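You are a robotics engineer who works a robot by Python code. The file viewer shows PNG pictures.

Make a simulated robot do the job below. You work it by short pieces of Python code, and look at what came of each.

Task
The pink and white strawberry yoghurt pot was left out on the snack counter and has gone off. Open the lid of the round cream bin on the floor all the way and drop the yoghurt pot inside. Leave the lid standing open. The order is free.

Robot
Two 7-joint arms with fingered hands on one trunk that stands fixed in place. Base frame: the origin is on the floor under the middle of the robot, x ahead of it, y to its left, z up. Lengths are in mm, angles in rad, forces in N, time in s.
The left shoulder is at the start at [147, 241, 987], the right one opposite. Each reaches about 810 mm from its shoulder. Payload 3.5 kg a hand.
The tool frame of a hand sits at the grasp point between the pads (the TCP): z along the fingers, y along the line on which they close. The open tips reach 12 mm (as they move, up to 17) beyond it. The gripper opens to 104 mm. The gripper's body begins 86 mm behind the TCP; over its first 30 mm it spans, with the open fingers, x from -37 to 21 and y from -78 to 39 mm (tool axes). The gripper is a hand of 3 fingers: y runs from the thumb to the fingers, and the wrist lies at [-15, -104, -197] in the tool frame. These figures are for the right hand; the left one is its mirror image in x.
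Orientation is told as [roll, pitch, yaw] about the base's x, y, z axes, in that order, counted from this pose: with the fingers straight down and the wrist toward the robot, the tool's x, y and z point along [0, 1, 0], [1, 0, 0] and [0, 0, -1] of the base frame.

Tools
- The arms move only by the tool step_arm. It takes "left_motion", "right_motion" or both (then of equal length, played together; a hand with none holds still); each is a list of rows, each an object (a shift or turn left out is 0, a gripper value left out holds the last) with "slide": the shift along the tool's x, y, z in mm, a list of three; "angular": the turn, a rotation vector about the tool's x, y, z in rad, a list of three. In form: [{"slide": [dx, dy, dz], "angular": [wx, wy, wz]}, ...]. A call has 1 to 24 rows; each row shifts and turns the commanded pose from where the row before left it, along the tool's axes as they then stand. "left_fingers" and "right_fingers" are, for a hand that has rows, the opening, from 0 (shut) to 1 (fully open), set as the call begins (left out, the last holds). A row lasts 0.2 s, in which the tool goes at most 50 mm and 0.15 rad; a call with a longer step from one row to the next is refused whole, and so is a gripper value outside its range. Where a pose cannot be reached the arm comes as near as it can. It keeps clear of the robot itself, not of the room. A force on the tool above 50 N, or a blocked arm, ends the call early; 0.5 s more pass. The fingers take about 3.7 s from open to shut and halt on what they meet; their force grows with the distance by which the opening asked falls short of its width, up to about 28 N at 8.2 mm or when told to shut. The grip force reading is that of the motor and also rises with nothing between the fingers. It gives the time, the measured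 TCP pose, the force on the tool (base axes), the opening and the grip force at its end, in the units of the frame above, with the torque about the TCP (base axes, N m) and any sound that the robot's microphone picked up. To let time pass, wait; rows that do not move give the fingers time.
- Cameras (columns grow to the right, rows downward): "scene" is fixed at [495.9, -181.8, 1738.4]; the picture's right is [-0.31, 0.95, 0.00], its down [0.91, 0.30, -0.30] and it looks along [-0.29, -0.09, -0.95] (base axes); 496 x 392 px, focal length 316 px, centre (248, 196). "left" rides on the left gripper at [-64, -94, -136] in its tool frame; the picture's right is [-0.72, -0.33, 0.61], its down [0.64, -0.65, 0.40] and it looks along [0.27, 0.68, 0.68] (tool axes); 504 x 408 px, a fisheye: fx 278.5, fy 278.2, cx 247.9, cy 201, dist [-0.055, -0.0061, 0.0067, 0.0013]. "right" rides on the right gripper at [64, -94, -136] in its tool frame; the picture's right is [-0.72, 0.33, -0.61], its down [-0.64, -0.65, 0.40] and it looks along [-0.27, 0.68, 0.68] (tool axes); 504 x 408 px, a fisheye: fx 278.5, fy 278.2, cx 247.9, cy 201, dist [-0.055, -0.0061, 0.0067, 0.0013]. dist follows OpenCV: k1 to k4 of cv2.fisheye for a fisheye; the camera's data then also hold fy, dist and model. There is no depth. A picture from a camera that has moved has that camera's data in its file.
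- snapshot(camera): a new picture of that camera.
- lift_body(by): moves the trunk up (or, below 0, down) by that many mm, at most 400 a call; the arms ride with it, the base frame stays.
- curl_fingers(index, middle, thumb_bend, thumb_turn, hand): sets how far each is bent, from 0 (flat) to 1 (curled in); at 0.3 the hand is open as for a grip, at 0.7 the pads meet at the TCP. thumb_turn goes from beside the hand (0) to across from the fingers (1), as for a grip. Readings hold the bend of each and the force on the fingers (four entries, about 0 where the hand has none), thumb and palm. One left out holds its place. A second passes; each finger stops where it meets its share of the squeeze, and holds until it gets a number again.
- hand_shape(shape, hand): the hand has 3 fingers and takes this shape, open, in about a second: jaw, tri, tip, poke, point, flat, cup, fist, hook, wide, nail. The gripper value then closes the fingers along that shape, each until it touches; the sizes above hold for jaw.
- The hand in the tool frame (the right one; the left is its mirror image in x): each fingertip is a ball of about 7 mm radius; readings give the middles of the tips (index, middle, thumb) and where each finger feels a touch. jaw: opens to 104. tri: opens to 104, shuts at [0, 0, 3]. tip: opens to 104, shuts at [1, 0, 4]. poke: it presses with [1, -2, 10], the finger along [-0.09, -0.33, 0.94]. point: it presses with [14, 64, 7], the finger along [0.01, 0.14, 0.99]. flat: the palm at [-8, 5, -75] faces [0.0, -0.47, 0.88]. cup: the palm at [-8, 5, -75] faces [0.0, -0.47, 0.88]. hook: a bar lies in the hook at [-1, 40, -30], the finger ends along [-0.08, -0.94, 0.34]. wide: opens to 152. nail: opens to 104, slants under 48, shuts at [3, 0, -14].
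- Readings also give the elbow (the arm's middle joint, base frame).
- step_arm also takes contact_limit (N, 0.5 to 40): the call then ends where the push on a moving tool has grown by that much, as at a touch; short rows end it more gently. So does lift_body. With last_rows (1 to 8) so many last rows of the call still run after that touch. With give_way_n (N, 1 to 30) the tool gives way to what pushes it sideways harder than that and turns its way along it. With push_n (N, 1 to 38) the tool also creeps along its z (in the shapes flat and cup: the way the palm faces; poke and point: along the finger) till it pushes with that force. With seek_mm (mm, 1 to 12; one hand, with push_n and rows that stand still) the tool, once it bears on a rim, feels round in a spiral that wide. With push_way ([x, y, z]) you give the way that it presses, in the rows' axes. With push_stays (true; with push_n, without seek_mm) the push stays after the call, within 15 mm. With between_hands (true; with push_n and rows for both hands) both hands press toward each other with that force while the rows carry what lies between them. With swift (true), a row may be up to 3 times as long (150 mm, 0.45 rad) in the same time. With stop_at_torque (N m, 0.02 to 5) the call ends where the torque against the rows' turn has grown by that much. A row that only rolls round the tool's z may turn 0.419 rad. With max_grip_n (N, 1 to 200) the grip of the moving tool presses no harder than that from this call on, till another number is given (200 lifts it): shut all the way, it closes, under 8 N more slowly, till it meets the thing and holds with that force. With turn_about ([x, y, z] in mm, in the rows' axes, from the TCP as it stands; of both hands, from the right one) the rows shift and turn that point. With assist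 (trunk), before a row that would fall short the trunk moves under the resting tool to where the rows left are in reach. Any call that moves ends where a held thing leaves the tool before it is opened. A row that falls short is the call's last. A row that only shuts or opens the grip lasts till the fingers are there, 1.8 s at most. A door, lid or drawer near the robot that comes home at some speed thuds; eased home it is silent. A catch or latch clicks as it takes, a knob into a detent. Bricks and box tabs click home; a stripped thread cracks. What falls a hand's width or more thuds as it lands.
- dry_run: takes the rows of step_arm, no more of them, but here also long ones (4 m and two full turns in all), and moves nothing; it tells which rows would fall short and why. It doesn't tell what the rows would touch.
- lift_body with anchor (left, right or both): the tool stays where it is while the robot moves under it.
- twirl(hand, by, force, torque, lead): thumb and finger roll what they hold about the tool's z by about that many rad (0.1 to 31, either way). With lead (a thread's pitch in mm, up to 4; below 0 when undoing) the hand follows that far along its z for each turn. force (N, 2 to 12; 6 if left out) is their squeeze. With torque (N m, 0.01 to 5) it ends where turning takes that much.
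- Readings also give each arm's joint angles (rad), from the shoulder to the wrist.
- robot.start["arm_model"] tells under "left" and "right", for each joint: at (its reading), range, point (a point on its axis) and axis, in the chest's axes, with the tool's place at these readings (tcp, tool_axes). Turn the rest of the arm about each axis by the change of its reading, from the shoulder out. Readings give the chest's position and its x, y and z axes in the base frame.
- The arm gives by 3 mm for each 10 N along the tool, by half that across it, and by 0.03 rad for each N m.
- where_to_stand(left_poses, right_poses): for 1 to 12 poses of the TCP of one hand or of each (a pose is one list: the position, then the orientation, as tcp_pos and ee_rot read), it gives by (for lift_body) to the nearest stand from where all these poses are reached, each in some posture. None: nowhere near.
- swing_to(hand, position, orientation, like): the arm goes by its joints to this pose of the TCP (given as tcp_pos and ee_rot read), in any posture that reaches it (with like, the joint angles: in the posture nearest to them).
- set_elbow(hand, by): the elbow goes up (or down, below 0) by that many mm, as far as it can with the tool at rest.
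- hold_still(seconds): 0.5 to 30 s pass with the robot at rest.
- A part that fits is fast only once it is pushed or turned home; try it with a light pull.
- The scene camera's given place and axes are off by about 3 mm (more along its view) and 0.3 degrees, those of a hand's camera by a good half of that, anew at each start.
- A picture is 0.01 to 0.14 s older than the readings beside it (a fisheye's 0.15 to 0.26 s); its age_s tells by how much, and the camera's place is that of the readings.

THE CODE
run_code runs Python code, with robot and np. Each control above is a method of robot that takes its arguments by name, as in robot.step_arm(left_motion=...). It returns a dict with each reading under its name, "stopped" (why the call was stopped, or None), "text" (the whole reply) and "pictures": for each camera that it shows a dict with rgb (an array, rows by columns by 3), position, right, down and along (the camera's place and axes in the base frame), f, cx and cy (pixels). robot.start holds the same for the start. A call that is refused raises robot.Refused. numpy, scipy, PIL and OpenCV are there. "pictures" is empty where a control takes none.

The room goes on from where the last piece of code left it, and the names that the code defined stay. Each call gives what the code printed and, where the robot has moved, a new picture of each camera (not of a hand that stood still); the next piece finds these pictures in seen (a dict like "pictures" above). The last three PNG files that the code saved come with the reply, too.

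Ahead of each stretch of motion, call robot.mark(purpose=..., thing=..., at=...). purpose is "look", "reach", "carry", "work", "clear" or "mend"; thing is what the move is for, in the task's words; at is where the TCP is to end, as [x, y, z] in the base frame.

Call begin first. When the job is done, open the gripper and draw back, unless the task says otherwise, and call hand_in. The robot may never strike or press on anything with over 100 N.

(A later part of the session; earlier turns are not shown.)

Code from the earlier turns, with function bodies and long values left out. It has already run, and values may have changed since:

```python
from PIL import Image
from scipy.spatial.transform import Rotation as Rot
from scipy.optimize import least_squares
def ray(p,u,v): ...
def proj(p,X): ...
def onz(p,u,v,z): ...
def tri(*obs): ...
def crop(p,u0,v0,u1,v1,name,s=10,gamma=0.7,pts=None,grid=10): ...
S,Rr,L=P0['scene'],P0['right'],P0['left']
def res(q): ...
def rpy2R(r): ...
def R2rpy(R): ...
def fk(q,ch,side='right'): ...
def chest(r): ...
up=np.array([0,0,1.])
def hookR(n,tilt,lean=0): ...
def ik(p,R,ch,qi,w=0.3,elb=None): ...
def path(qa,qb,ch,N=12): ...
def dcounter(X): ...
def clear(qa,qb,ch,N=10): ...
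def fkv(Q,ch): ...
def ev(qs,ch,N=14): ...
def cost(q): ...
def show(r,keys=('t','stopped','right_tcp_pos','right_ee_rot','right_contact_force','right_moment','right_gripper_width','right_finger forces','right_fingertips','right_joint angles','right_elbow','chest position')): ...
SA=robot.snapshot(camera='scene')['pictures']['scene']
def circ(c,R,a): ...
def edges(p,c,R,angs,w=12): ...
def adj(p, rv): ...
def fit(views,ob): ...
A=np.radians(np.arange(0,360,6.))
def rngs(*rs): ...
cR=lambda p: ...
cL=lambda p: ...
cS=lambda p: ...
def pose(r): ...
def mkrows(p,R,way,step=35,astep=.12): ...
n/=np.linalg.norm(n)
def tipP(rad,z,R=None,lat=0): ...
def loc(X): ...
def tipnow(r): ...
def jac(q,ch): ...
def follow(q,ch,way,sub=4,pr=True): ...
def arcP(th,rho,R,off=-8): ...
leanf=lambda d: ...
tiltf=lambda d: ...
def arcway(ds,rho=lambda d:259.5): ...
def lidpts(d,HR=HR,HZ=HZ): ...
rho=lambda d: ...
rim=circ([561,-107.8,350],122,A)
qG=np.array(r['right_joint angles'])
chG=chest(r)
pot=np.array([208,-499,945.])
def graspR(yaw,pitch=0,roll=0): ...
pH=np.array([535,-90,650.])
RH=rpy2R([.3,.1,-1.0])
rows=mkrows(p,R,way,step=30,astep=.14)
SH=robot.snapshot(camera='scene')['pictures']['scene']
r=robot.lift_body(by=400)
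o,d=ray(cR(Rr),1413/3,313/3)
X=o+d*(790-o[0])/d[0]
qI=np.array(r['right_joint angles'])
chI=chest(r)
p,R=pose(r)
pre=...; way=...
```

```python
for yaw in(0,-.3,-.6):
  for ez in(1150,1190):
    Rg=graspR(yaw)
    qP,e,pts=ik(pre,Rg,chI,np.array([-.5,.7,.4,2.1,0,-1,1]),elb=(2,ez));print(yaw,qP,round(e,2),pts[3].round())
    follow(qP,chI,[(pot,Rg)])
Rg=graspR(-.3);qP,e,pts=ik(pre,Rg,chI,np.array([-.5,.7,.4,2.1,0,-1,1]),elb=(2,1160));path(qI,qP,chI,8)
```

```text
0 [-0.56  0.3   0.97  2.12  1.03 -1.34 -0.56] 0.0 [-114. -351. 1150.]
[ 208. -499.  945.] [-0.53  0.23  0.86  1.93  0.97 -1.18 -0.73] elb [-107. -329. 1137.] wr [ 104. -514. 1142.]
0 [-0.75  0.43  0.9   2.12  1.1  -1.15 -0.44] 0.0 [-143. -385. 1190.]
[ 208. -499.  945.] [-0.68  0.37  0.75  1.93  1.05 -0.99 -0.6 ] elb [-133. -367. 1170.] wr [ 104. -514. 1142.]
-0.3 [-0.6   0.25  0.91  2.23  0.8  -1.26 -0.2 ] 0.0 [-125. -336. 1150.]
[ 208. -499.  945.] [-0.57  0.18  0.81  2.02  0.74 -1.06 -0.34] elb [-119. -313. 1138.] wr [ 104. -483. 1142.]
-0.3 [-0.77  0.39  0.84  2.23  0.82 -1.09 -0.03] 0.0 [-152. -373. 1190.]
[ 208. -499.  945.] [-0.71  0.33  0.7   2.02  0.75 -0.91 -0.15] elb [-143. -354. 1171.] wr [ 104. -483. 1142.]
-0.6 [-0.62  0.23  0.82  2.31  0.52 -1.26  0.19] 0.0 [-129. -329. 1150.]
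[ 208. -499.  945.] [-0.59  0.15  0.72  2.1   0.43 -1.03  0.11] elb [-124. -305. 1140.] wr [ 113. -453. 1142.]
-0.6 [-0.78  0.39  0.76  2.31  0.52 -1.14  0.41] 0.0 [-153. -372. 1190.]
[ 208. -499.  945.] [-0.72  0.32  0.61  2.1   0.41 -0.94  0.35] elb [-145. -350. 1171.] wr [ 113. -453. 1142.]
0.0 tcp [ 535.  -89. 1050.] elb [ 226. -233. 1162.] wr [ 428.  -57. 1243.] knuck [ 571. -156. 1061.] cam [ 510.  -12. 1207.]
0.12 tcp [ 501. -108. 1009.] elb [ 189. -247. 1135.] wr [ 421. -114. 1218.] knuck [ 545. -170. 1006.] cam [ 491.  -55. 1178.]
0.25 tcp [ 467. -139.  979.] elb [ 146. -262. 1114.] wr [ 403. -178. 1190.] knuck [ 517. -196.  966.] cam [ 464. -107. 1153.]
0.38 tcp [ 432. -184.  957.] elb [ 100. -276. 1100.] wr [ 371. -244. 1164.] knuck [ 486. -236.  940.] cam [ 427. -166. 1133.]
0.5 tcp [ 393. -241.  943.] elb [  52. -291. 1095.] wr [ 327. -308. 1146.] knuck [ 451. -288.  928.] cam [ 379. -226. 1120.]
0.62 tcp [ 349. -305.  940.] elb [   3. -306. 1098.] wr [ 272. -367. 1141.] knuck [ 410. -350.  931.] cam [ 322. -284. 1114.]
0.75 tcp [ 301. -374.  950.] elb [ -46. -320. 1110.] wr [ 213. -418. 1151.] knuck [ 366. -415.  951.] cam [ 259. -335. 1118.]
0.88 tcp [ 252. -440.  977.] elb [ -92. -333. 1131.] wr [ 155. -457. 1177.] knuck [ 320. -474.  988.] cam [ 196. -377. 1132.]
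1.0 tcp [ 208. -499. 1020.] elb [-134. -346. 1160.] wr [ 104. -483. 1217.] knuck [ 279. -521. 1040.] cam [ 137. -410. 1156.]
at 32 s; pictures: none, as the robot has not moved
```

```python
Rg=graspR(-.45);pre=np.array([208,-499,1025.])
qP,e,_=ik(pre,Rg,chI,np.array([-.5,.7,.4,2.1,0,-1,1]),elb=(2,1160))
RM=rpy2R([.15,.05,-.72]);pM=np.array([370,-300,1055.])
qM,e2,_=ik(pM,RM,chI,(qI+qP)/2,w=1);print(qM,qP,e,e2)
path(qI,qM,chI,4);path(qM,qP,chI,6)
Pz=fkv(np.linspace(qM,qP,20),chI)[0][:,2]
if e2<1.5 and Pz.min()>1000:
    robot.mark(purpose='reach',thing='strawberry yoghurt pot',at=pre.tolist())
    r=robot.hand_shape(shape='jaw',hand='right')
    r=robot.swing_to(hand='right',position=pM.tolist(),orientation=R2rpy(RM).tolist(),like=qM.tolist());show(r)
    if r['stopped'] is None and np.abs(np.array(r['right_joint angles'])-qM).max()<.25:
        r=robot.swing_to(hand='right',position=pre.tolist(),orientation=R2rpy(Rg).tolist(),like=qP.tolist());show(r)
    VP=robot.snapshot(camera='right')['pictures']['right']
    potpts=np.r_[circ([208,-499.5,966],34.5,A),circ([208,-499.5,899],25,A[::2])]
    crop(cR(VP),150,170,400,408,'a.png',s=5,pts=potpts)
```

```text
[-0.04  0.29 -0.02  2.34 -0.06 -1.76  0.86] [-0.66  0.28  0.86  2.28  0.67 -1.23  0.04] 0.0011083967177469836 0.0035674770926697333
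0.0 tcp [ 535.  -89. 1050.] elb [ 226. -233. 1162.] wr [ 428.  -57. 1243.] knuck [ 571. -156. 1061.] cam [ 510.  -12. 1207.]
0.25 tcp [ 500. -127. 1037.] elb [ 185. -256. 1134.] wr [ 403. -113. 1238.] knuck [ 542. -191. 1042.] cam [ 479.  -60. 1199.]
0.5 tcp [ 462. -179. 1032.] elb [ 139. -279. 1113.] wr [ 368. -173. 1235.] knuck [ 509. -240. 1037.] cam [ 440. -114. 1196.]
0.75 tcp [ 419. -240. 1038.] elb [  90. -301. 1102.] wr [ 323. -227. 1239.] knuck [ 469. -297. 1046.] cam [ 391. -166. 1197.]
1.0 tcp [ 370. -300. 1055.] elb [  40. -324. 1102.] wr [ 270. -271. 1253.] knuck [ 424. -352. 1071.] cam [ 333. -211. 1204.]
0.0 tcp [ 370. -300. 1055.] elb [  40. -324. 1102.] wr [ 270. -271. 1253.] knuck [ 424. -352. 1071.] cam [ 333. -211. 1204.]
0.17 tcp [ 349. -326. 1035.] elb [  10. -328. 1103.] wr [ 255. -307. 1237.] knuck [ 407. -374. 1048.] cam [ 312. -241. 1186.]
0.33 tcp [ 325. -356. 1019.] elb [ -20. -331. 1108.] wr [ 234. -342. 1224.] knuck [ 386. -400. 1031.] cam [ 287. -274. 1172.]
0.5 tcp [ 298. -388. 1010.] elb [ -51. -334. 1116.] wr [ 208. -377. 1214.] knuck [ 361. -430. 1021.] cam [ 257. -306. 1162.]
0.67 tcp [ 269. -423. 1007.] elb [ -80. -338. 1127.] wr [ 177. -410. 1211.] knuck [ 334. -462. 1020.] cam [ 224. -339. 1156.]
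0.83 tcp [ 239. -460. 1012.] elb [-108. -340. 1142.] wr [ 143. -440. 1213.] knuck [ 305. -496. 1028.] cam [ 188. -370. 1156.]
1.0 tcp [ 208. -499. 1025.] elb [-135. -343. 1160.] wr [ 107. -467. 1222.] knuck [ 275. -531. 1045.] cam [ 151. -400. 1161.]
{'t': 34.3, 'stopped': None, 'right_tcp_pos': [370.1, -299.6, 1055.3], 'right_ee_rot': [0.155, 0.048, -0.72], 'right_contact_force': [0.0, -0.6, 0.7], 'right_moment': [-0.01, -0.05, 0.01], 'right_gripper_width': 98.7, 'right_finger forces': [0.0, 0.0, 0.1, 0.1, 0.1, 0.0], 'right_fingertips': [[6.1, 57.9, 3.4], [-10.5, 58.7, 4.0], [0.1, -58.3, 1.9]], 'right_joint angles': [-0.044, 0.264, -0.01, 2.346, -0.075, -1.749, 0.843], 'right_elbow': [41.4, -324.3, 1100.8], 'chest position': [9.0, 0.7, 1393.7]}
{'t': 36.2, 'stopped': None, 'right_tcp_pos': [207.8, -498.3, 1025.1], 'right_ee_rot': [0.0, -0.004, -0.451], 'right_contact_force': [0.2, -0.3, -0.5], 'right_moment': [0.01, 0.01, -0.01], 'right_gripper_width': 98.7, 'right_finger forces': [0.0, 0.0, 0.0, 0.0, 0.0, 0.0], 'right_fingertips': [[6.1, 57.9, 3.4], [-10.5, 58.7, 4.0], [0.1, -58.3, 1.9]], 'right_joint angles': [-0.667, 0.278, 0.859, 2.283, 0.674, -1.216, 0.054], 'right_elbow': [-135.6, -343.4, 1161.9], 'chest position': [9.2, 0.7, 1393.6]}
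at 36 s; pictures: scene, right, a.png
```

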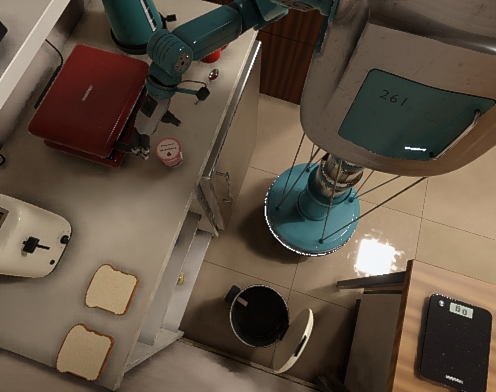

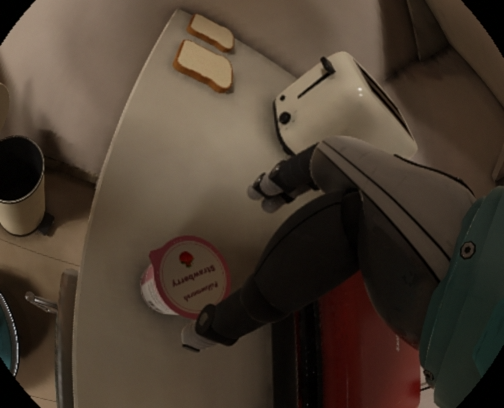

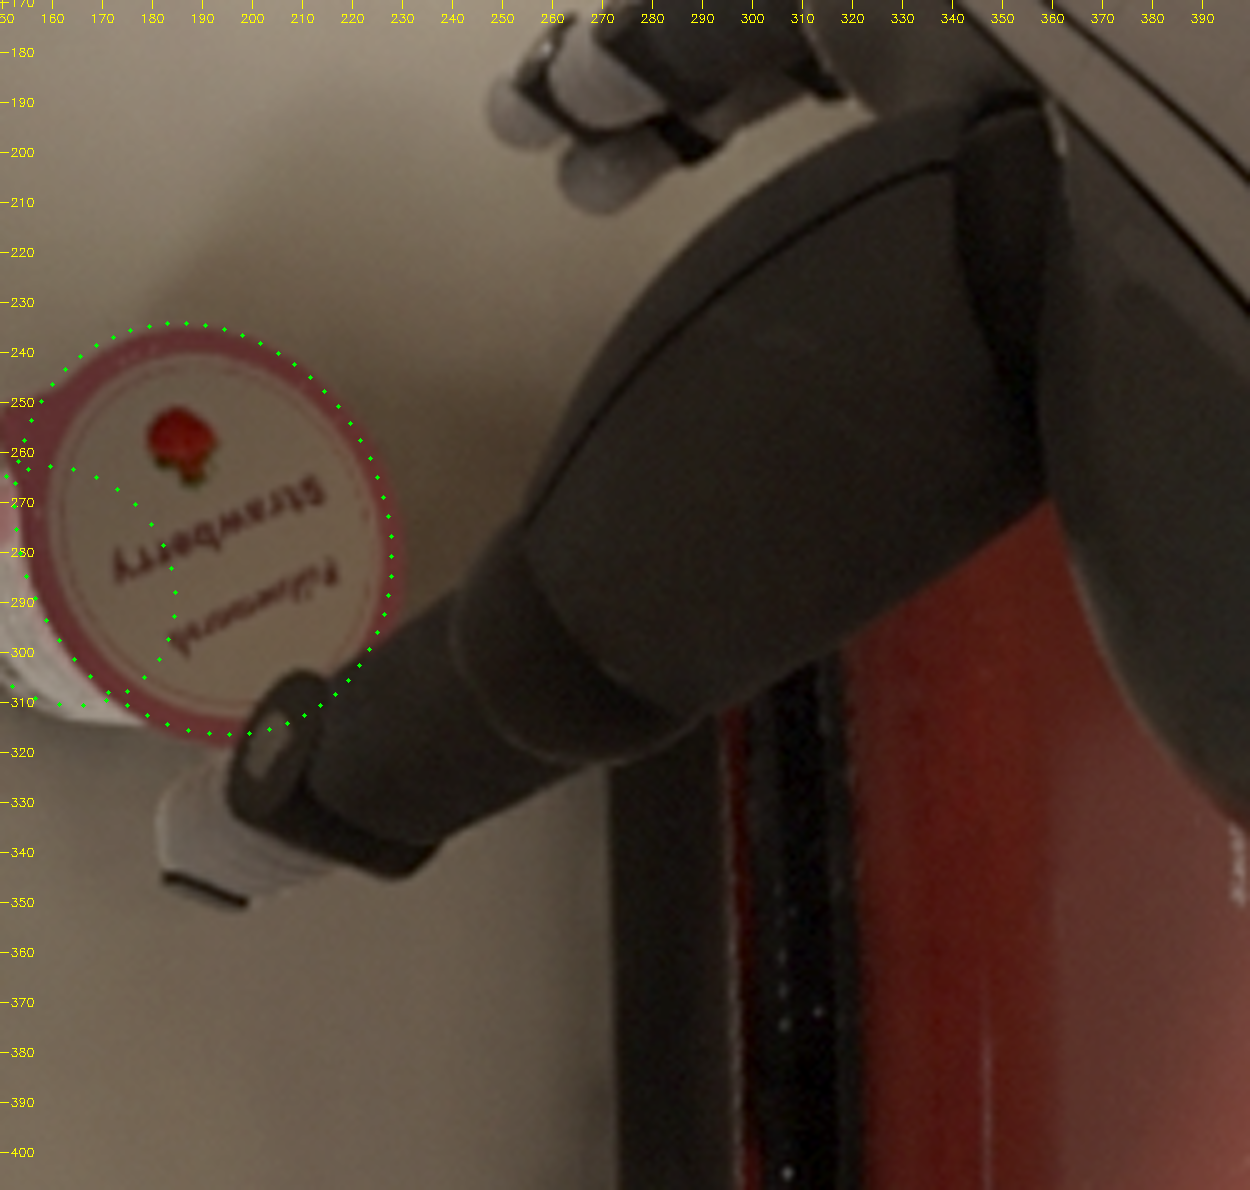

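```python
V=cR(VP)
X,e=tri((V,185.7,257.5),(cS(SA),168.3,153.7));print(X,e)
pp=np.array([onz(V,u,v,X[2]) for u,v in[(187,235),(231,281),(195,319),(154,275),(165,302),(219,251),(170,240)]])
f=least_squares(lambda q:np.hypot(pp[:,0]-q[0],pp[:,1]-q[1])-q[2],[208,-500,34]);print(f.x,f.fun)
assert abs(X[2]-966)<8
pG=np.array([f.x[0],f.x[1],X[2]-18])+Rg[:,0]*1.2
robot.mark(purpose='reach',thing='strawberry yoghurt pot',at=pG.tolist())
p,R=pose(r);rows=mkrows(p,R,[(pG+up*35,Rg),(pG+up*8,Rg),(pG,Rg)],step=16)
r=robot.step_arm(right_motion=rows,right_fingers=.9);show(r)
if r['stopped'] is None and max(r['right_finger forces'])<.6:
    r=robot.step_arm(right_motion=[{'slide':[0,0,0]}],right_fingers=0,max_grip_n=8);show(r);print(r['right_gripper_force'])
```

```text
[ 221.4 -492.4  965.5] [0.4, 0.4]
[ 207.11 -502.06   35.46] [-0.    0.12  0.04  0.14 -0.19 -0.14  0.04]
{'t': 37.7, 'stopped': None, 'right_tcp_pos': [206.2, -500.6, 947.3], 'right_ee_rot': [-0.002, 0.002, -0.452], 'right_contact_force': [-0.1, 0.3, 0.3], 'right_moment': [-0.02, 0.01, -0.03], 'right_gripper_width': 91.6, 'right_finger forces': [0.1, 0.0, 0.0, 0.0, 0.0, 0.0], 'right_fingertips': [[5.5, 53.8, 3.8], [-10.7, 54.0, 4.5], [0.8, -55.1, 2.8]], 'right_joint angles': [-0.63, 0.211, 0.731, 2.068, 0.588, -0.998, -0.051], 'right_elbow': [-132.5, -321.8, 1149.0], 'chest position': [9.1, 0.7, 1393.6]}
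   EXTRA {"right joints allow a turn about the tool's z of": [0.524, -3.665]}
{'t': 40.4, 'stopped': None, 'right_tcp_pos': [205.8, -500.7, 947.1], 'right_ee_rot': [-0.002, 0.002, -0.452], 'right_contact_force': [-0.3, -0.5, -1.1], 'right_moment': [0.0, -0.03, -0.02], 'right_gripper_width': 51.9, 'right_finger forces': [5.4, 3.0, 0.0, 0.0, 8.0, 0.0], 'right_fingertips': [[5.6, 32.8, 4.0], [-11.0, 29.3, 4.2], [-0.8, -39.0, 2.7]], 'right_joint angles': [-0.63, 0.211, 0.733, 2.068, 0.588, -0.997, -0.052], 'right_elbow': [-133.2, -323.4, 1149.9], 'chest position': [9.2, 0.6, 1393.6]}
   EXTRA {'left_mean force': [0.07, -0.1, -0.01], 'right_mean force': [0.0, 0.09, 0.09], 'right_touch': [[5.6, 27.9, 3.0], [-10.0, 24.7, 3.5], [0.7, -32.0, 1.2]], "right joints allow a turn about the tool's z of": [0.524, -3.665]}
8.1
at 40 s; pictures: scene, right
```

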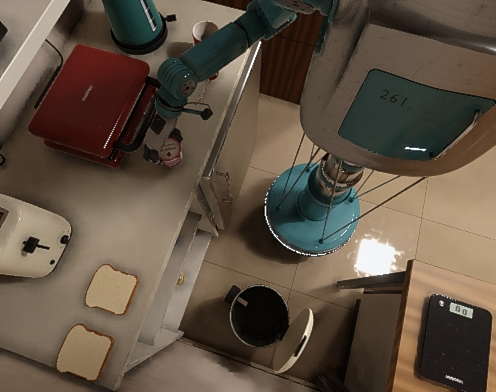

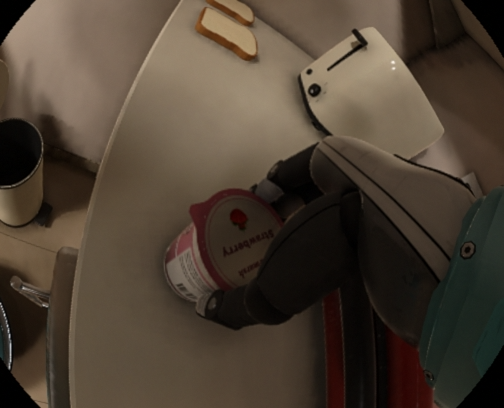

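```python
from scipy.interpolate import CubicSpline
p,R=pose(r);qq=np.array(r['right_joint angles'])
pO=np.array([542,-117,900.])
K=np.array([p,p+[0,1,20],p+[14,22,50],[310,-370,1005],[440,-225,965],pO])
sK=np.r_[0,np.cumsum(np.linalg.norm(np.diff(K,axis=0),axis=1))];sp=CubicSpline(sK,K,bc_type='natural')
w=np.array([6,12,18,24,30]+[36]*12+[30,22,14,7.]);ss=np.cumsum(w)/w.sum()*sK[-1]
way=[(sp(x),Rg) for x in ss]
follow(qq,chI,way[::2])
rows=mkrows(p,R,way,step=45)
d=robot.dry_run(right_motion=rows);print(d['text'],len(rows))
```

```text
[ 206. -501.  953.] [-0.64  0.22  0.75  2.09  0.61 -1.01 -0.05] elb [-134. -323. 1151.] wr [ 105. -469. 1150.]
[ 209. -495.  979.] [-0.65  0.23  0.77  2.18  0.6  -1.09 -0.  ] elb [-135. -327. 1154.] wr [ 108. -463. 1177.]
[ 234. -460. 1008.] [-0.58  0.22  0.7   2.32  0.49 -1.25  0.11] elb [-119. -324. 1142.] wr [ 133. -428. 1206.]
[ 277. -407. 1013.] [-0.44  0.18  0.5   2.37  0.26 -1.37  0.22] elb [ -79. -308. 1118.] wr [ 176. -376. 1210.]
[ 324. -354. 1001.] [-0.28  0.11  0.27  2.31  0.02 -1.41  0.29] elb [ -35. -282. 1100.] wr [ 223. -323. 1199.]
[ 369. -303.  990.] [-0.14  0.03  0.1   2.19 -0.18 -1.42  0.34] elb [   6. -252. 1091.] wr [ 268. -272. 1187.]
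[ 413. -255.  976.] [-0.02 -0.05 -0.02  2.02 -0.33 -1.38  0.41] elb [  45. -223. 1091.] wr [ 312. -223. 1174.]
[ 456. -208.  957.] [ 0.11 -0.13 -0.09  1.78 -0.44 -1.31  0.51] elb [  82. -198. 1097.] wr [ 355. -176. 1154.]
[ 499. -162.  930.] [ 0.25 -0.2  -0.13  1.48 -0.54 -1.2   0.64] elb [ 123. -176. 1112.] wr [ 398. -131. 1128.]
[ 530. -130.  909.] [ 0.38 -0.24 -0.14  1.2  -0.61 -1.1   0.77] elb [ 158. -163. 1129.] wr [ 429.  -98. 1106.]
[ 542. -117.  900.] [ 0.45 -0.26 -0.14  1.05 -0.64 -1.05  0.84] elb [ 175. -158. 1140.] wr [ 441.  -85. 1097.]
every row is in reach
right fingertips at the last pose, as now bent (base frame): [[574.0, -125.0, 897.0], [564.0, -139.0, 897.0], [508.0, -100.0, 898.0]] 21
at 40 s; pictures: scene
```

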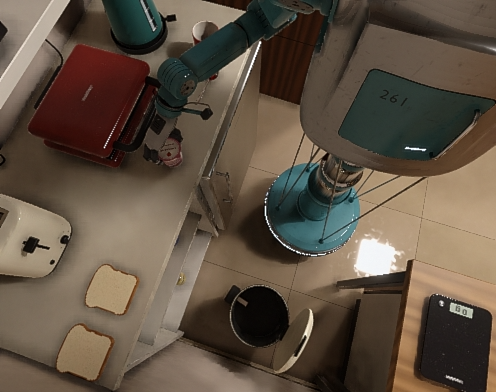

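```python
robot.mark(purpose='carry',thing='strawberry yoghurt pot',at=pO.tolist())
r=robot.step_arm(right_motion=rows);show(r)
```

```text
{'t': 45.0, 'stopped': None, 'right_tcp_pos': [543.0, -116.3, 901.9], 'right_ee_rot': [0.005, 0.005, -0.445], 'right_contact_force': [-0.7, -0.1, -2.2], 'right_moment': [-0.02, 0.0, -0.04], 'right_gripper_width': 51.8, 'right_finger forces': [5.5, 2.6, 0.0, 0.0, 8.0, 0.0], 'right_fingertips': [[5.6, 32.8, 4.0], [-11.0, 29.3, 4.2], [1.0, -37.6, 2.9]], 'right_joint angles': [0.574, 0.016, -0.682, 1.052, -0.232, -1.182, 1.159], 'right_elbow': [206.9, -226.0, 1147.2], 'chest position': [9.7, -0.2, 1393.8]}
   EXTRA {'right_touch': [[5.4, 26.5, 3.2], [-8.7, 23.6, 3.1], [1.3, -31.6, 3.0]], "right joints allow a turn about the tool's z of": [0.524, -1.745]}
at 45 s; pictures: scene, right
```

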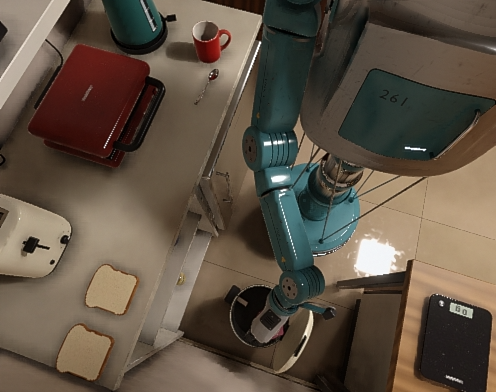

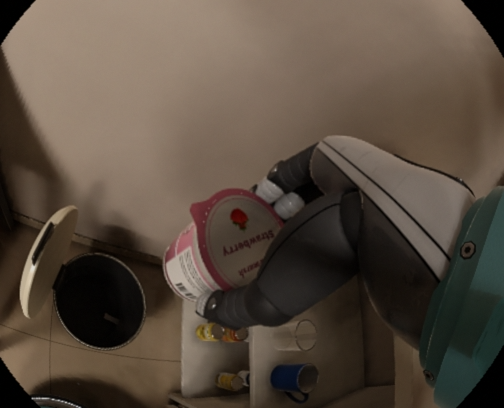

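```python
robot.mark(purpose='carry',thing='strawberry yoghurt pot',at=[543,-116,502])
r=robot.lift_body(by=-400);show(r);print(r['left_tcp_pos'],r['left_elbow'])
p,R=pose(r);pD=np.array([542,-116,340.])
way=[(p+(pD-p)*t,Rg) for t in (.06,.17,.31,.46,.61,.75,.87,.95,1)]
follow(np.array(r['right_joint angles']),chest(r),way[::2])
rows=mkrows(p,R,way);print(robot.dry_run(right_motion=rows)['text'])
VQ=robot.snapshot(camera='right')['pictures']['right']
crop(cR(VQ),0,60,350,408,'a.png',s=3,pts=np.r_[lidpts(93.4),rim,circ([543,-114,350],36,A[::2])])
```

```text
{'t': 50.4, 'stopped': None, 'right_tcp_pos': [542.5, -116.1, 501.1], 'right_ee_rot': [0.003, 0.004, -0.445], 'right_contact_force': [0.4, 0.1, -1.5], 'right_moment': [0.01, 0.0, 0.02], 'right_gripper_width': 51.7, 'right_finger forces': [4.8, 3.1, 0.0, 0.0, 7.9, 0.1], 'right_fingertips': [[5.6, 32.8, 4.0], [-11.0, 29.3, 4.2], [-0.1, -37.5, 3.1]], 'right_joint angles': [0.387, -0.148, -0.361, 1.63, -0.595, -1.255, 0.84], 'right_elbow': [183.1, -189.0, 690.0], 'chest position': [127.9, 0.4, 994.6]}
   EXTRA {'right_touch': [[5.3, 28.0, 3.7], [-8.7, 24.3, 3.0], [0.7, -31.8, 2.1]]}
[484.4, 23.7, 1083.1] [398.5, 284.0, 1149.9]
[ 542. -116.  491.] [ 0.39 -0.15 -0.36  1.59 -0.61 -1.22  0.87] elb [ 181. -185.  691.] wr [442. -84. 689.]
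[ 542. -116.  451.] [ 0.4  -0.14 -0.36  1.43 -0.63 -1.1   0.96] elb [ 185. -188.  692.] wr [442. -84. 648.]
[ 542. -116.  403.] [ 0.45 -0.14 -0.35  1.2  -0.69 -0.95  1.09] elb [ 199. -187.  694.] wr [442. -84. 600.]
[ 542. -116.  361.] [ 0.53 -0.15 -0.35  0.94 -0.78 -0.81  1.26] elb [ 221. -184.  699.] wr [442. -84. 558.]
[ 542. -116.  340.] [ 0.59 -0.17 -0.36  0.76 -0.85 -0.74  1.38] elb [ 239. -180.  705.] wr [441. -84. 537.]
every row is in reach
right fingertips at the last pose, as now bent (base frame): [[573.0, -125.0, 336.0], [563.0, -139.0, 336.0], [508.0, -100.0, 337.0]]
at 50 s; pictures: scene, right, left, a.png
```

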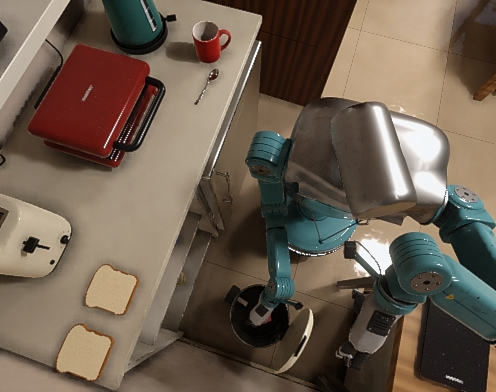

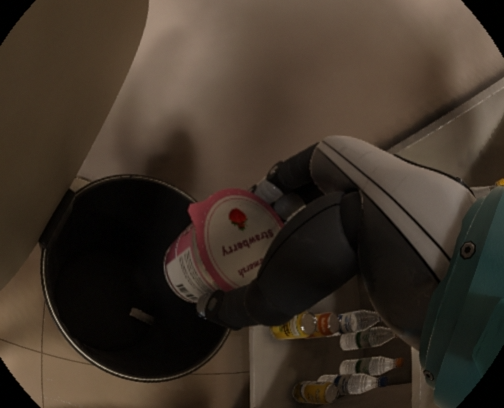

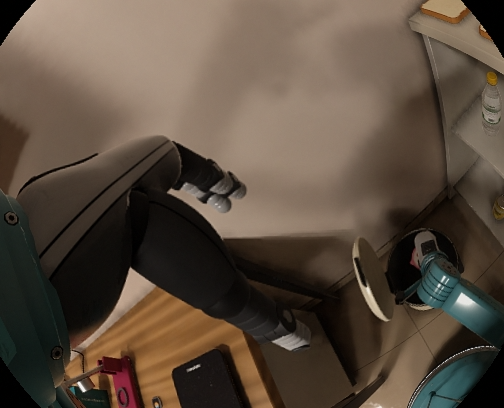

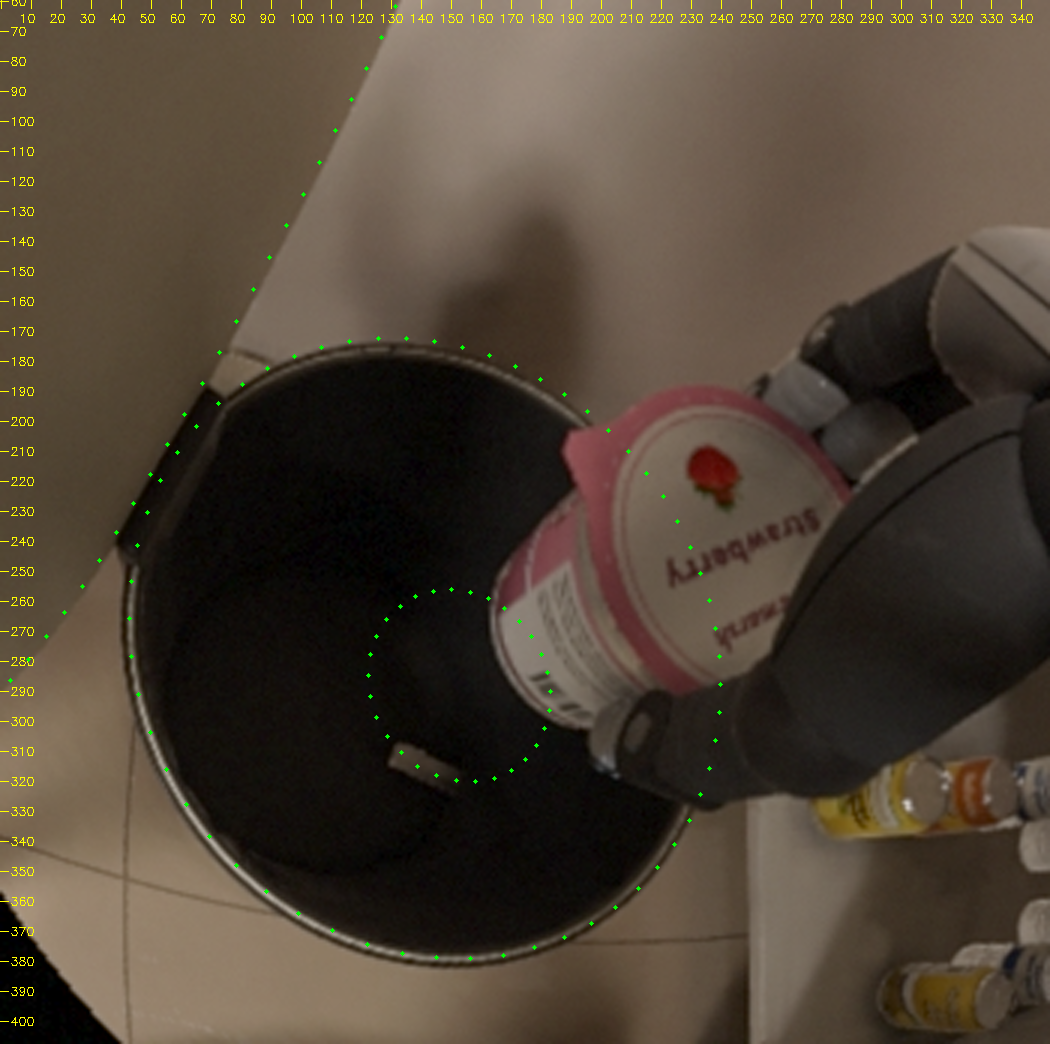

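```python
robot.mark(purpose='carry',thing='strawberry yoghurt pot',at=pD.tolist())
r=robot.step_arm(right_motion=rows);show(r)
if r['stopped'] is None:
    robot.mark(purpose='clear',thing='strawberry yoghurt pot',at=pD.tolist())
    r=robot.step_arm(right_motion=[{'slide':[0,0,0]}],right_fingers=1);show(r)
VR=robot.snapshot(camera='right')['pictures']['right']
crop(VR,0,60,350,408,'a.png',s=3,gamma=.55)
```

```text
{'t': 52.7, 'stopped': None, 'right_tcp_pos': [541.0, -116.5, 339.4], 'right_ee_rot': [0.0, -0.003, -0.455], 'right_contact_force': [-0.3, -0.2, -1.6], 'right_moment': [-0.01, 0.0, 0.03], 'right_gripper_width': 51.7, 'right_finger forces': [5.0, 3.1, 0.0, 0.0, 7.9, 0.0], 'right_fingertips': [[5.6, 32.8, 4.0], [-11.0, 29.3, 4.2], [-0.1, -37.5, 3.1]], 'right_joint angles': [0.672, -0.04, -0.759, 0.752, -0.572, -0.85, 1.567], 'right_elbow': [255.5, -208.2, 705.5], 'chest position': [127.8, 0.5, 995.1]}
   EXTRA {'right_touch': [[4.2, 27.6, 3.7], [-8.5, 24.0, 2.0], [1.1, -31.3, 1.9]], "right joints allow a turn about the tool's z of": [0.349, -1.047]}
{'t': 54.5, 'stopped': None, 'right_tcp_pos': [540.8, -116.8, 339.7], 'right_ee_rot': [0.0, -0.003, -0.455], 'right_contact_force': [-0.2, -0.1, -1.0], 'right_moment': [-0.02, 0.0, 0.0], 'right_gripper_width': 99.0, 'right_finger forces': [0.0, 0.0, 0.0, 0.1, 0.1, 0.1], 'right_fingertips': [[6.7, 59.1, 3.1], [-10.5, 59.2, 4.4], [0.3, -58.3, 1.6]], 'right_joint angles': [0.67, -0.038, -0.757, 0.756, -0.571, -0.852, 1.564], 'right_elbow': [255.5, -208.2, 705.5], 'chest position': [127.7, 0.5, 995.1]}
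   EXTRA {'left_mean force': [0.1, 0.26, 0.15], 'right_mean force': [-0.04, 0.05, -0.59], "right joints allow a turn about the tool's z of": [0.349, -1.047], 'heard': 'thud'}
at 55 s; pictures: scene, right, a.png
```

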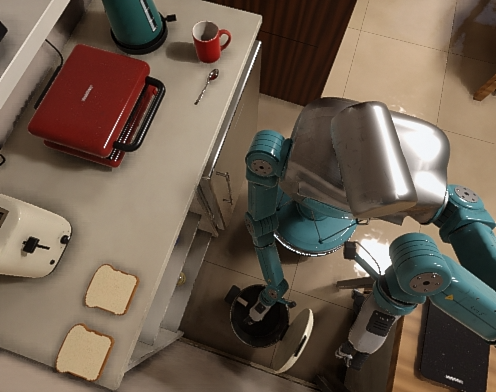

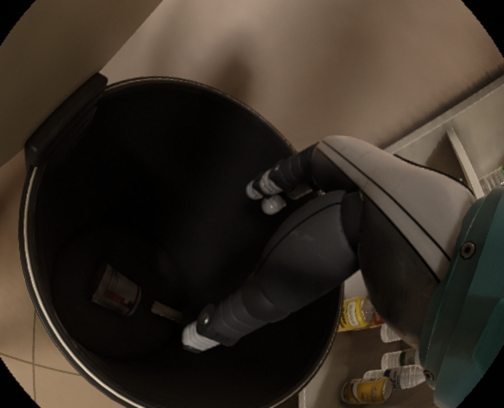

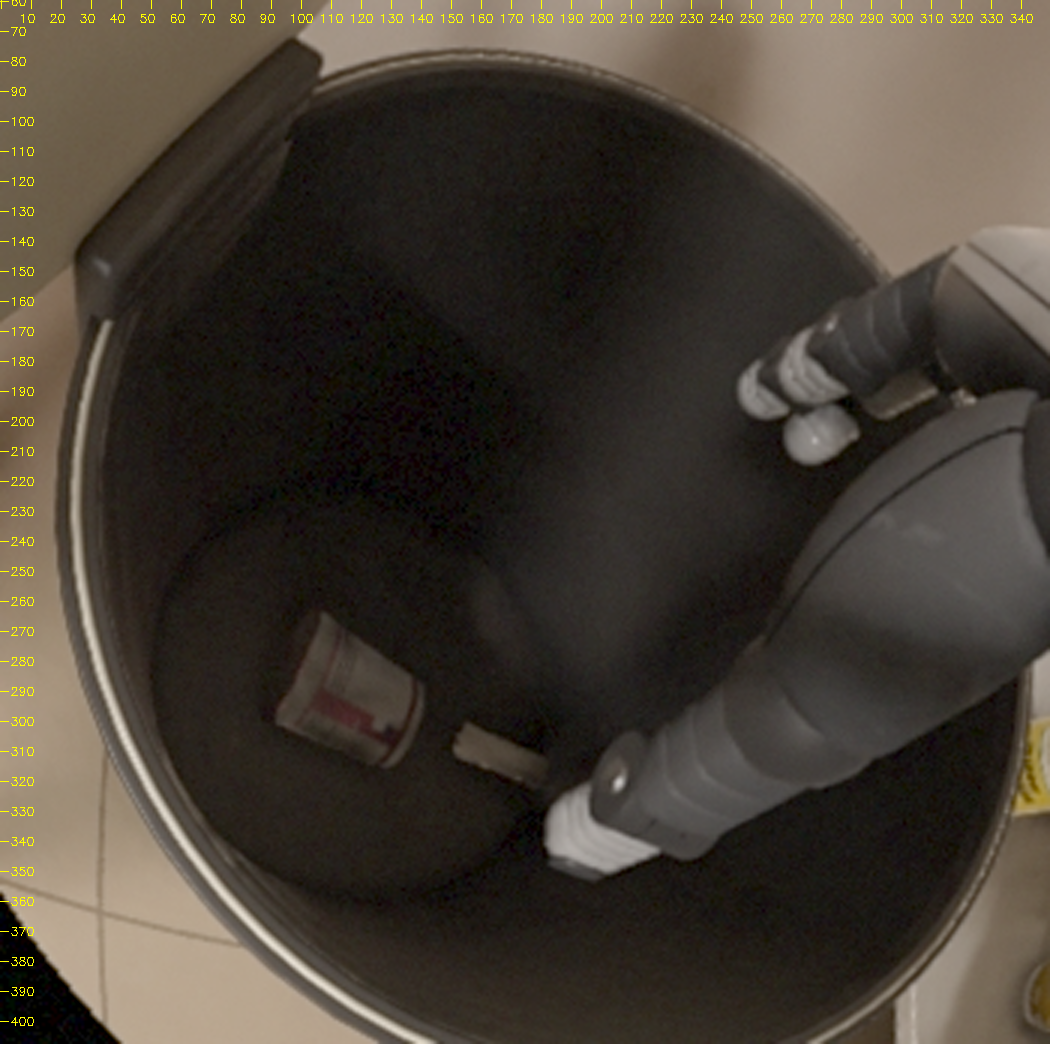

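```python
p,R=pose(r);pE=np.array([542,-140,630.])
way=[(p+(pE-p)*t,Rg) for t in (.04,.12,.23,.35,.48,.61,.73,.84,.92,.98,1)]
follow(np.array(r['right_joint angles']),chest(r),way[::2])
rows=mkrows(p,R,way,step=45);d=robot.dry_run(right_motion=rows);print(d['text'])
if 'every row is in reach' in d:
    robot.mark(purpose='clear',thing='round cream bin',at=pE.tolist())
    r=robot.step_arm(right_motion=rows);show(r)
SZ=robot.snapshot(camera='scene')['pictures']['scene'];VZ=robot.snapshot(camera='right')['pictures']['right']
crop(cS(SZ),210,250,340,380,'a.png',s=8,pts=lidpts(93.4))
crop(cR(VZ),0,130,280,408,'b.png',s=4,gamma=.5,pts=lidpts(93.4))
Image.fromarray(np.hstack([S['rgb'],SZ['rgb']])).resize((1984,784),Image.LANCZOS).save('c.png')
```

```text
[ 541. -118.  351.] [ 0.64 -0.   -0.75  0.87 -0.54 -0.9   1.51] elb [ 249. -219.  704.] wr [440. -86. 549.]
[ 541. -122.  406.] [ 0.56  0.09 -0.72  1.23 -0.44 -1.11  1.34] elb [ 228. -247.  696.] wr [441. -90. 604.]
[ 541. -128.  479.] [ 0.54  0.15 -0.69  1.56 -0.37 -1.34  1.19] elb [ 220. -267.  695.] wr [441. -96. 676.]
[ 542. -134.  552.] [ 0.56  0.18 -0.66  1.81 -0.31 -1.56  1.08] elb [ 228. -276.  698.] wr [ 441. -102.  749.]
[ 542. -138.  607.] [ 0.61  0.17 -0.63  1.96 -0.28 -1.73  1.  ] elb [ 243. -276.  703.] wr [ 441. -106.  804.]
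[ 542. -140.  630.] [ 0.64  0.17 -0.62  2.01 -0.27 -1.8   0.96] elb [ 252. -274.  706.] wr [ 441. -108.  827.]
every row is in reach
right fingertips at the last pose, as now bent (base frame): [[600.0, -159.0, 627.0], [592.0, -175.0, 626.0], [491.0, -114.0, 628.0]]
{'t': 57.1, 'stopped': None, 'right_tcp_pos': [544.7, -139.1, 629.7], 'right_ee_rot': [-0.001, -0.002, -0.445], 'right_contact_force': [0.2, 0.0, 0.3], 'right_moment': [0.0, 0.0, 0.01], 'right_gripper_width': 99.1, 'right_finger forces': [0.0, 0.0, 0.1, 0.0, 0.0, 0.1], 'right_fingertips': [[6.7, 59.1, 3.1], [-10.5, 59.2, 4.4], [0.3, -58.3, 1.6]], 'right_joint angles': [0.682, 0.206, -0.665, 1.997, -0.222, -1.817, 1.019], 'right_elbow': [262.6, -284.9, 710.6], 'chest position': [127.8, 0.5, 994.9]}
   EXTRA {"right joints allow a turn about the tool's z of": [0.698, -4.363]}
at 57 s; pictures: scene, right, a.png, b.png, c.png
```

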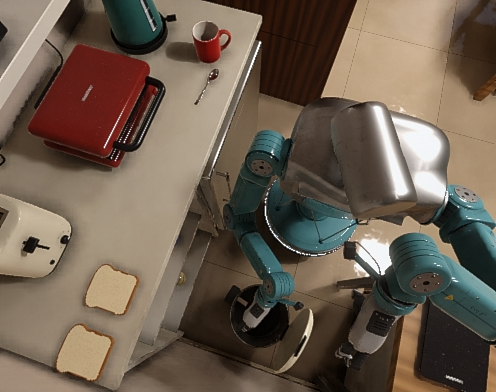

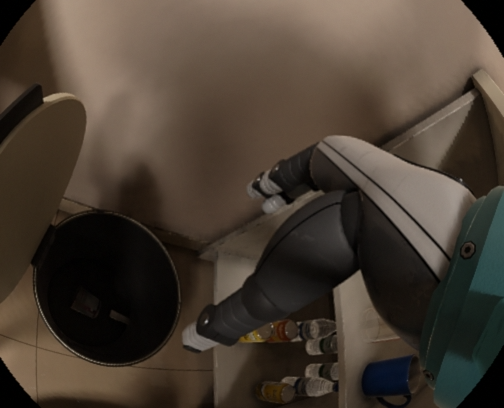

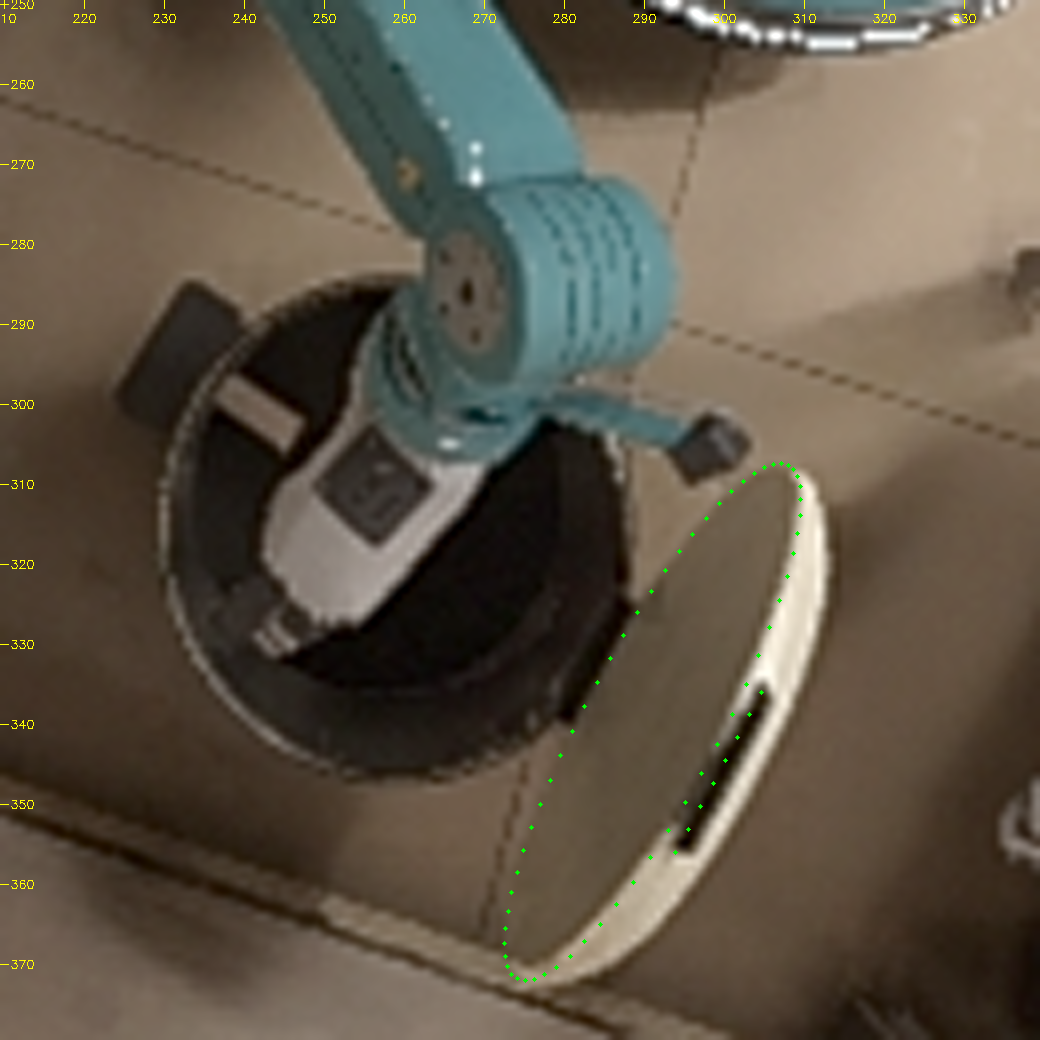

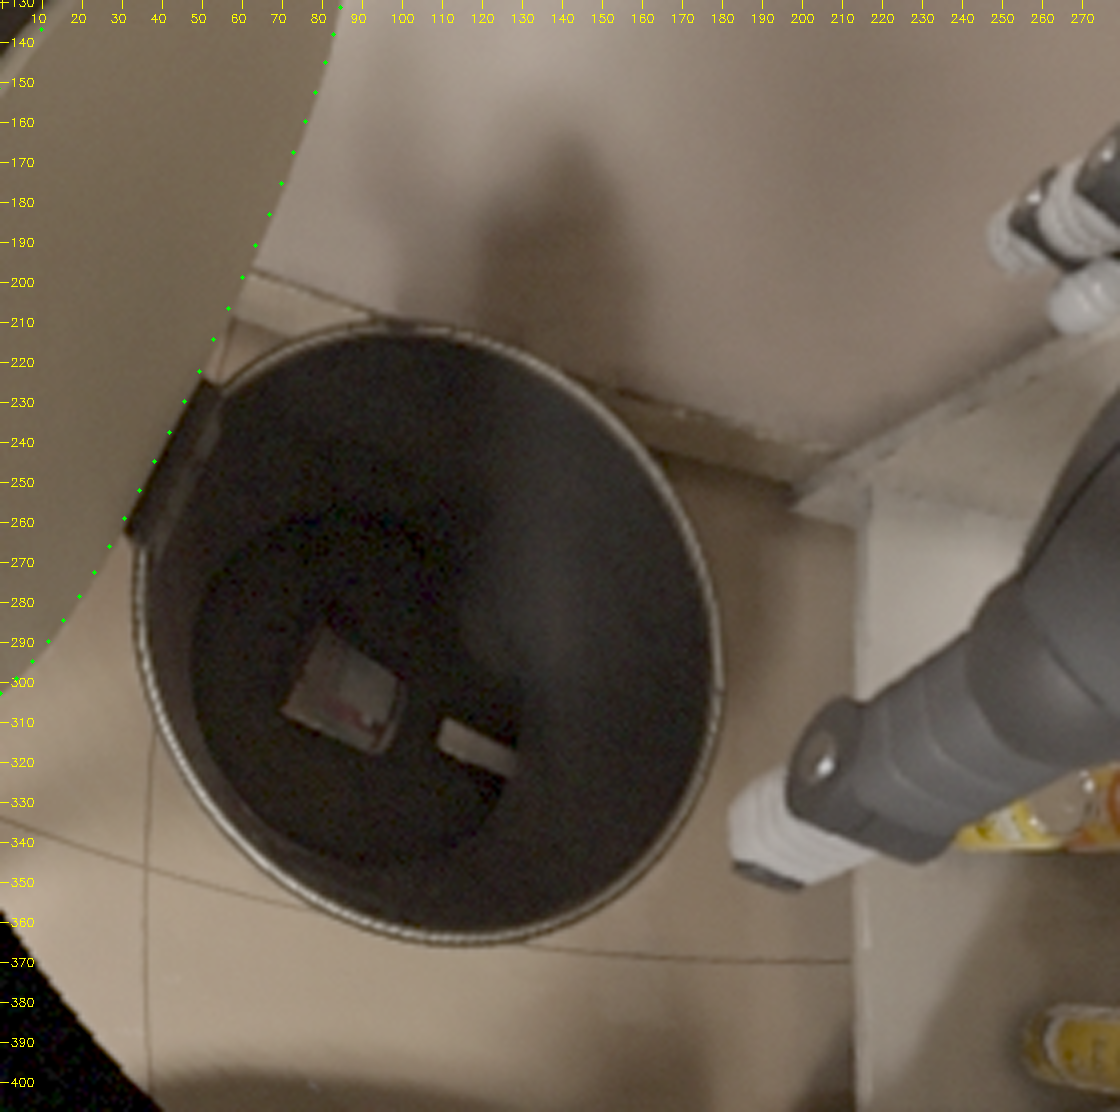

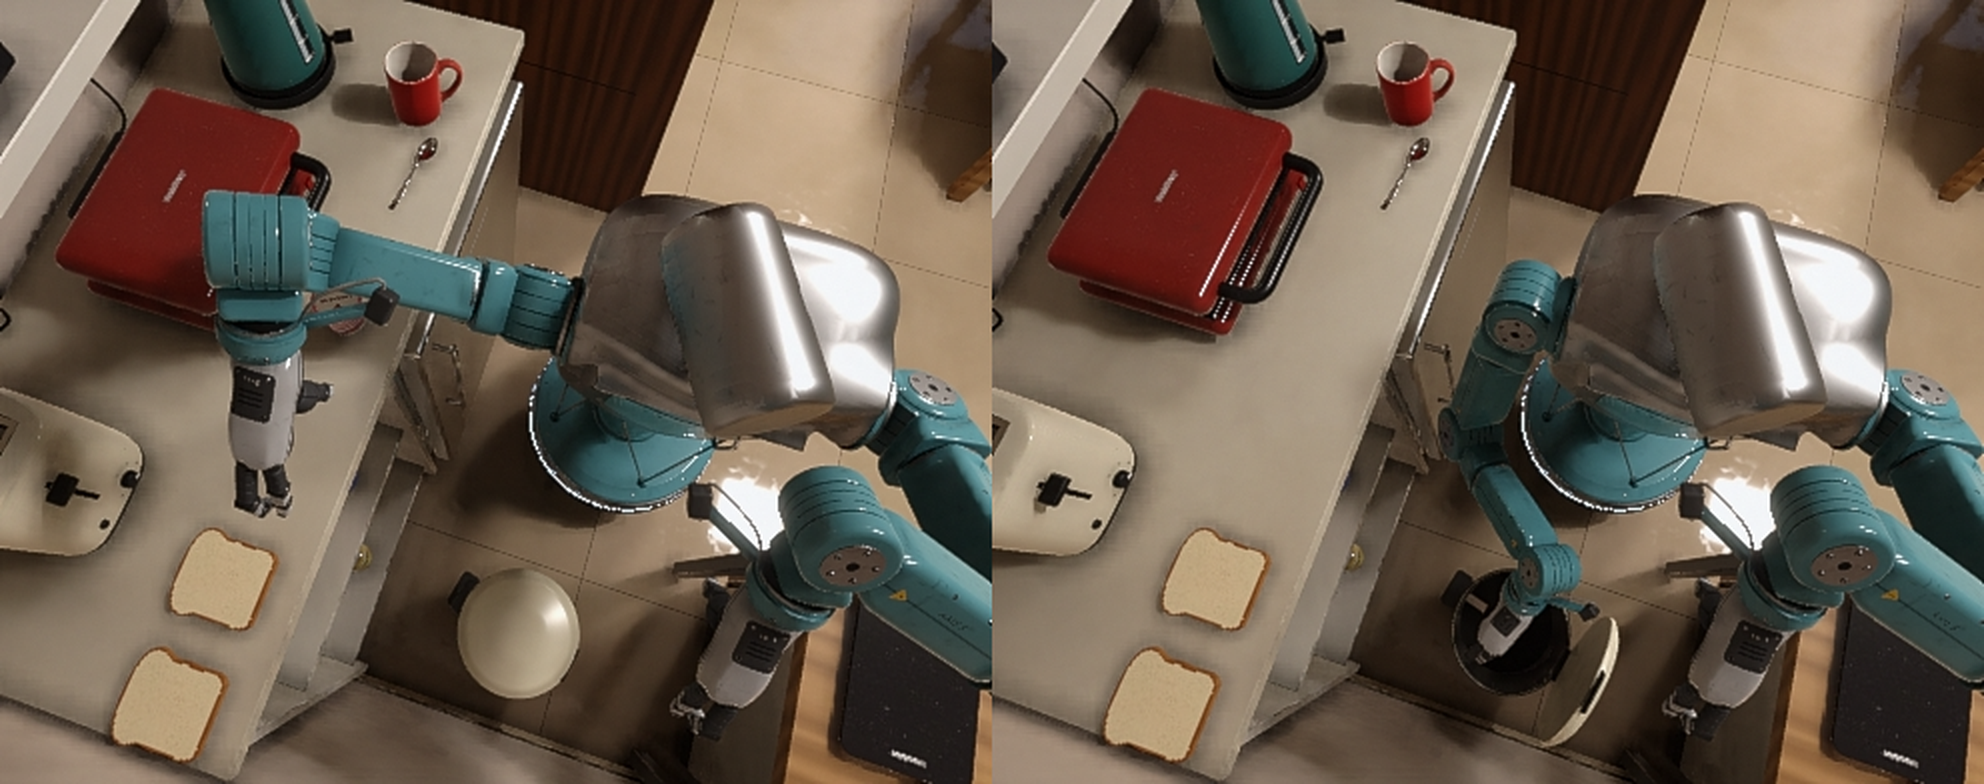

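Request:
hand_in()

```text
Handed in.
```

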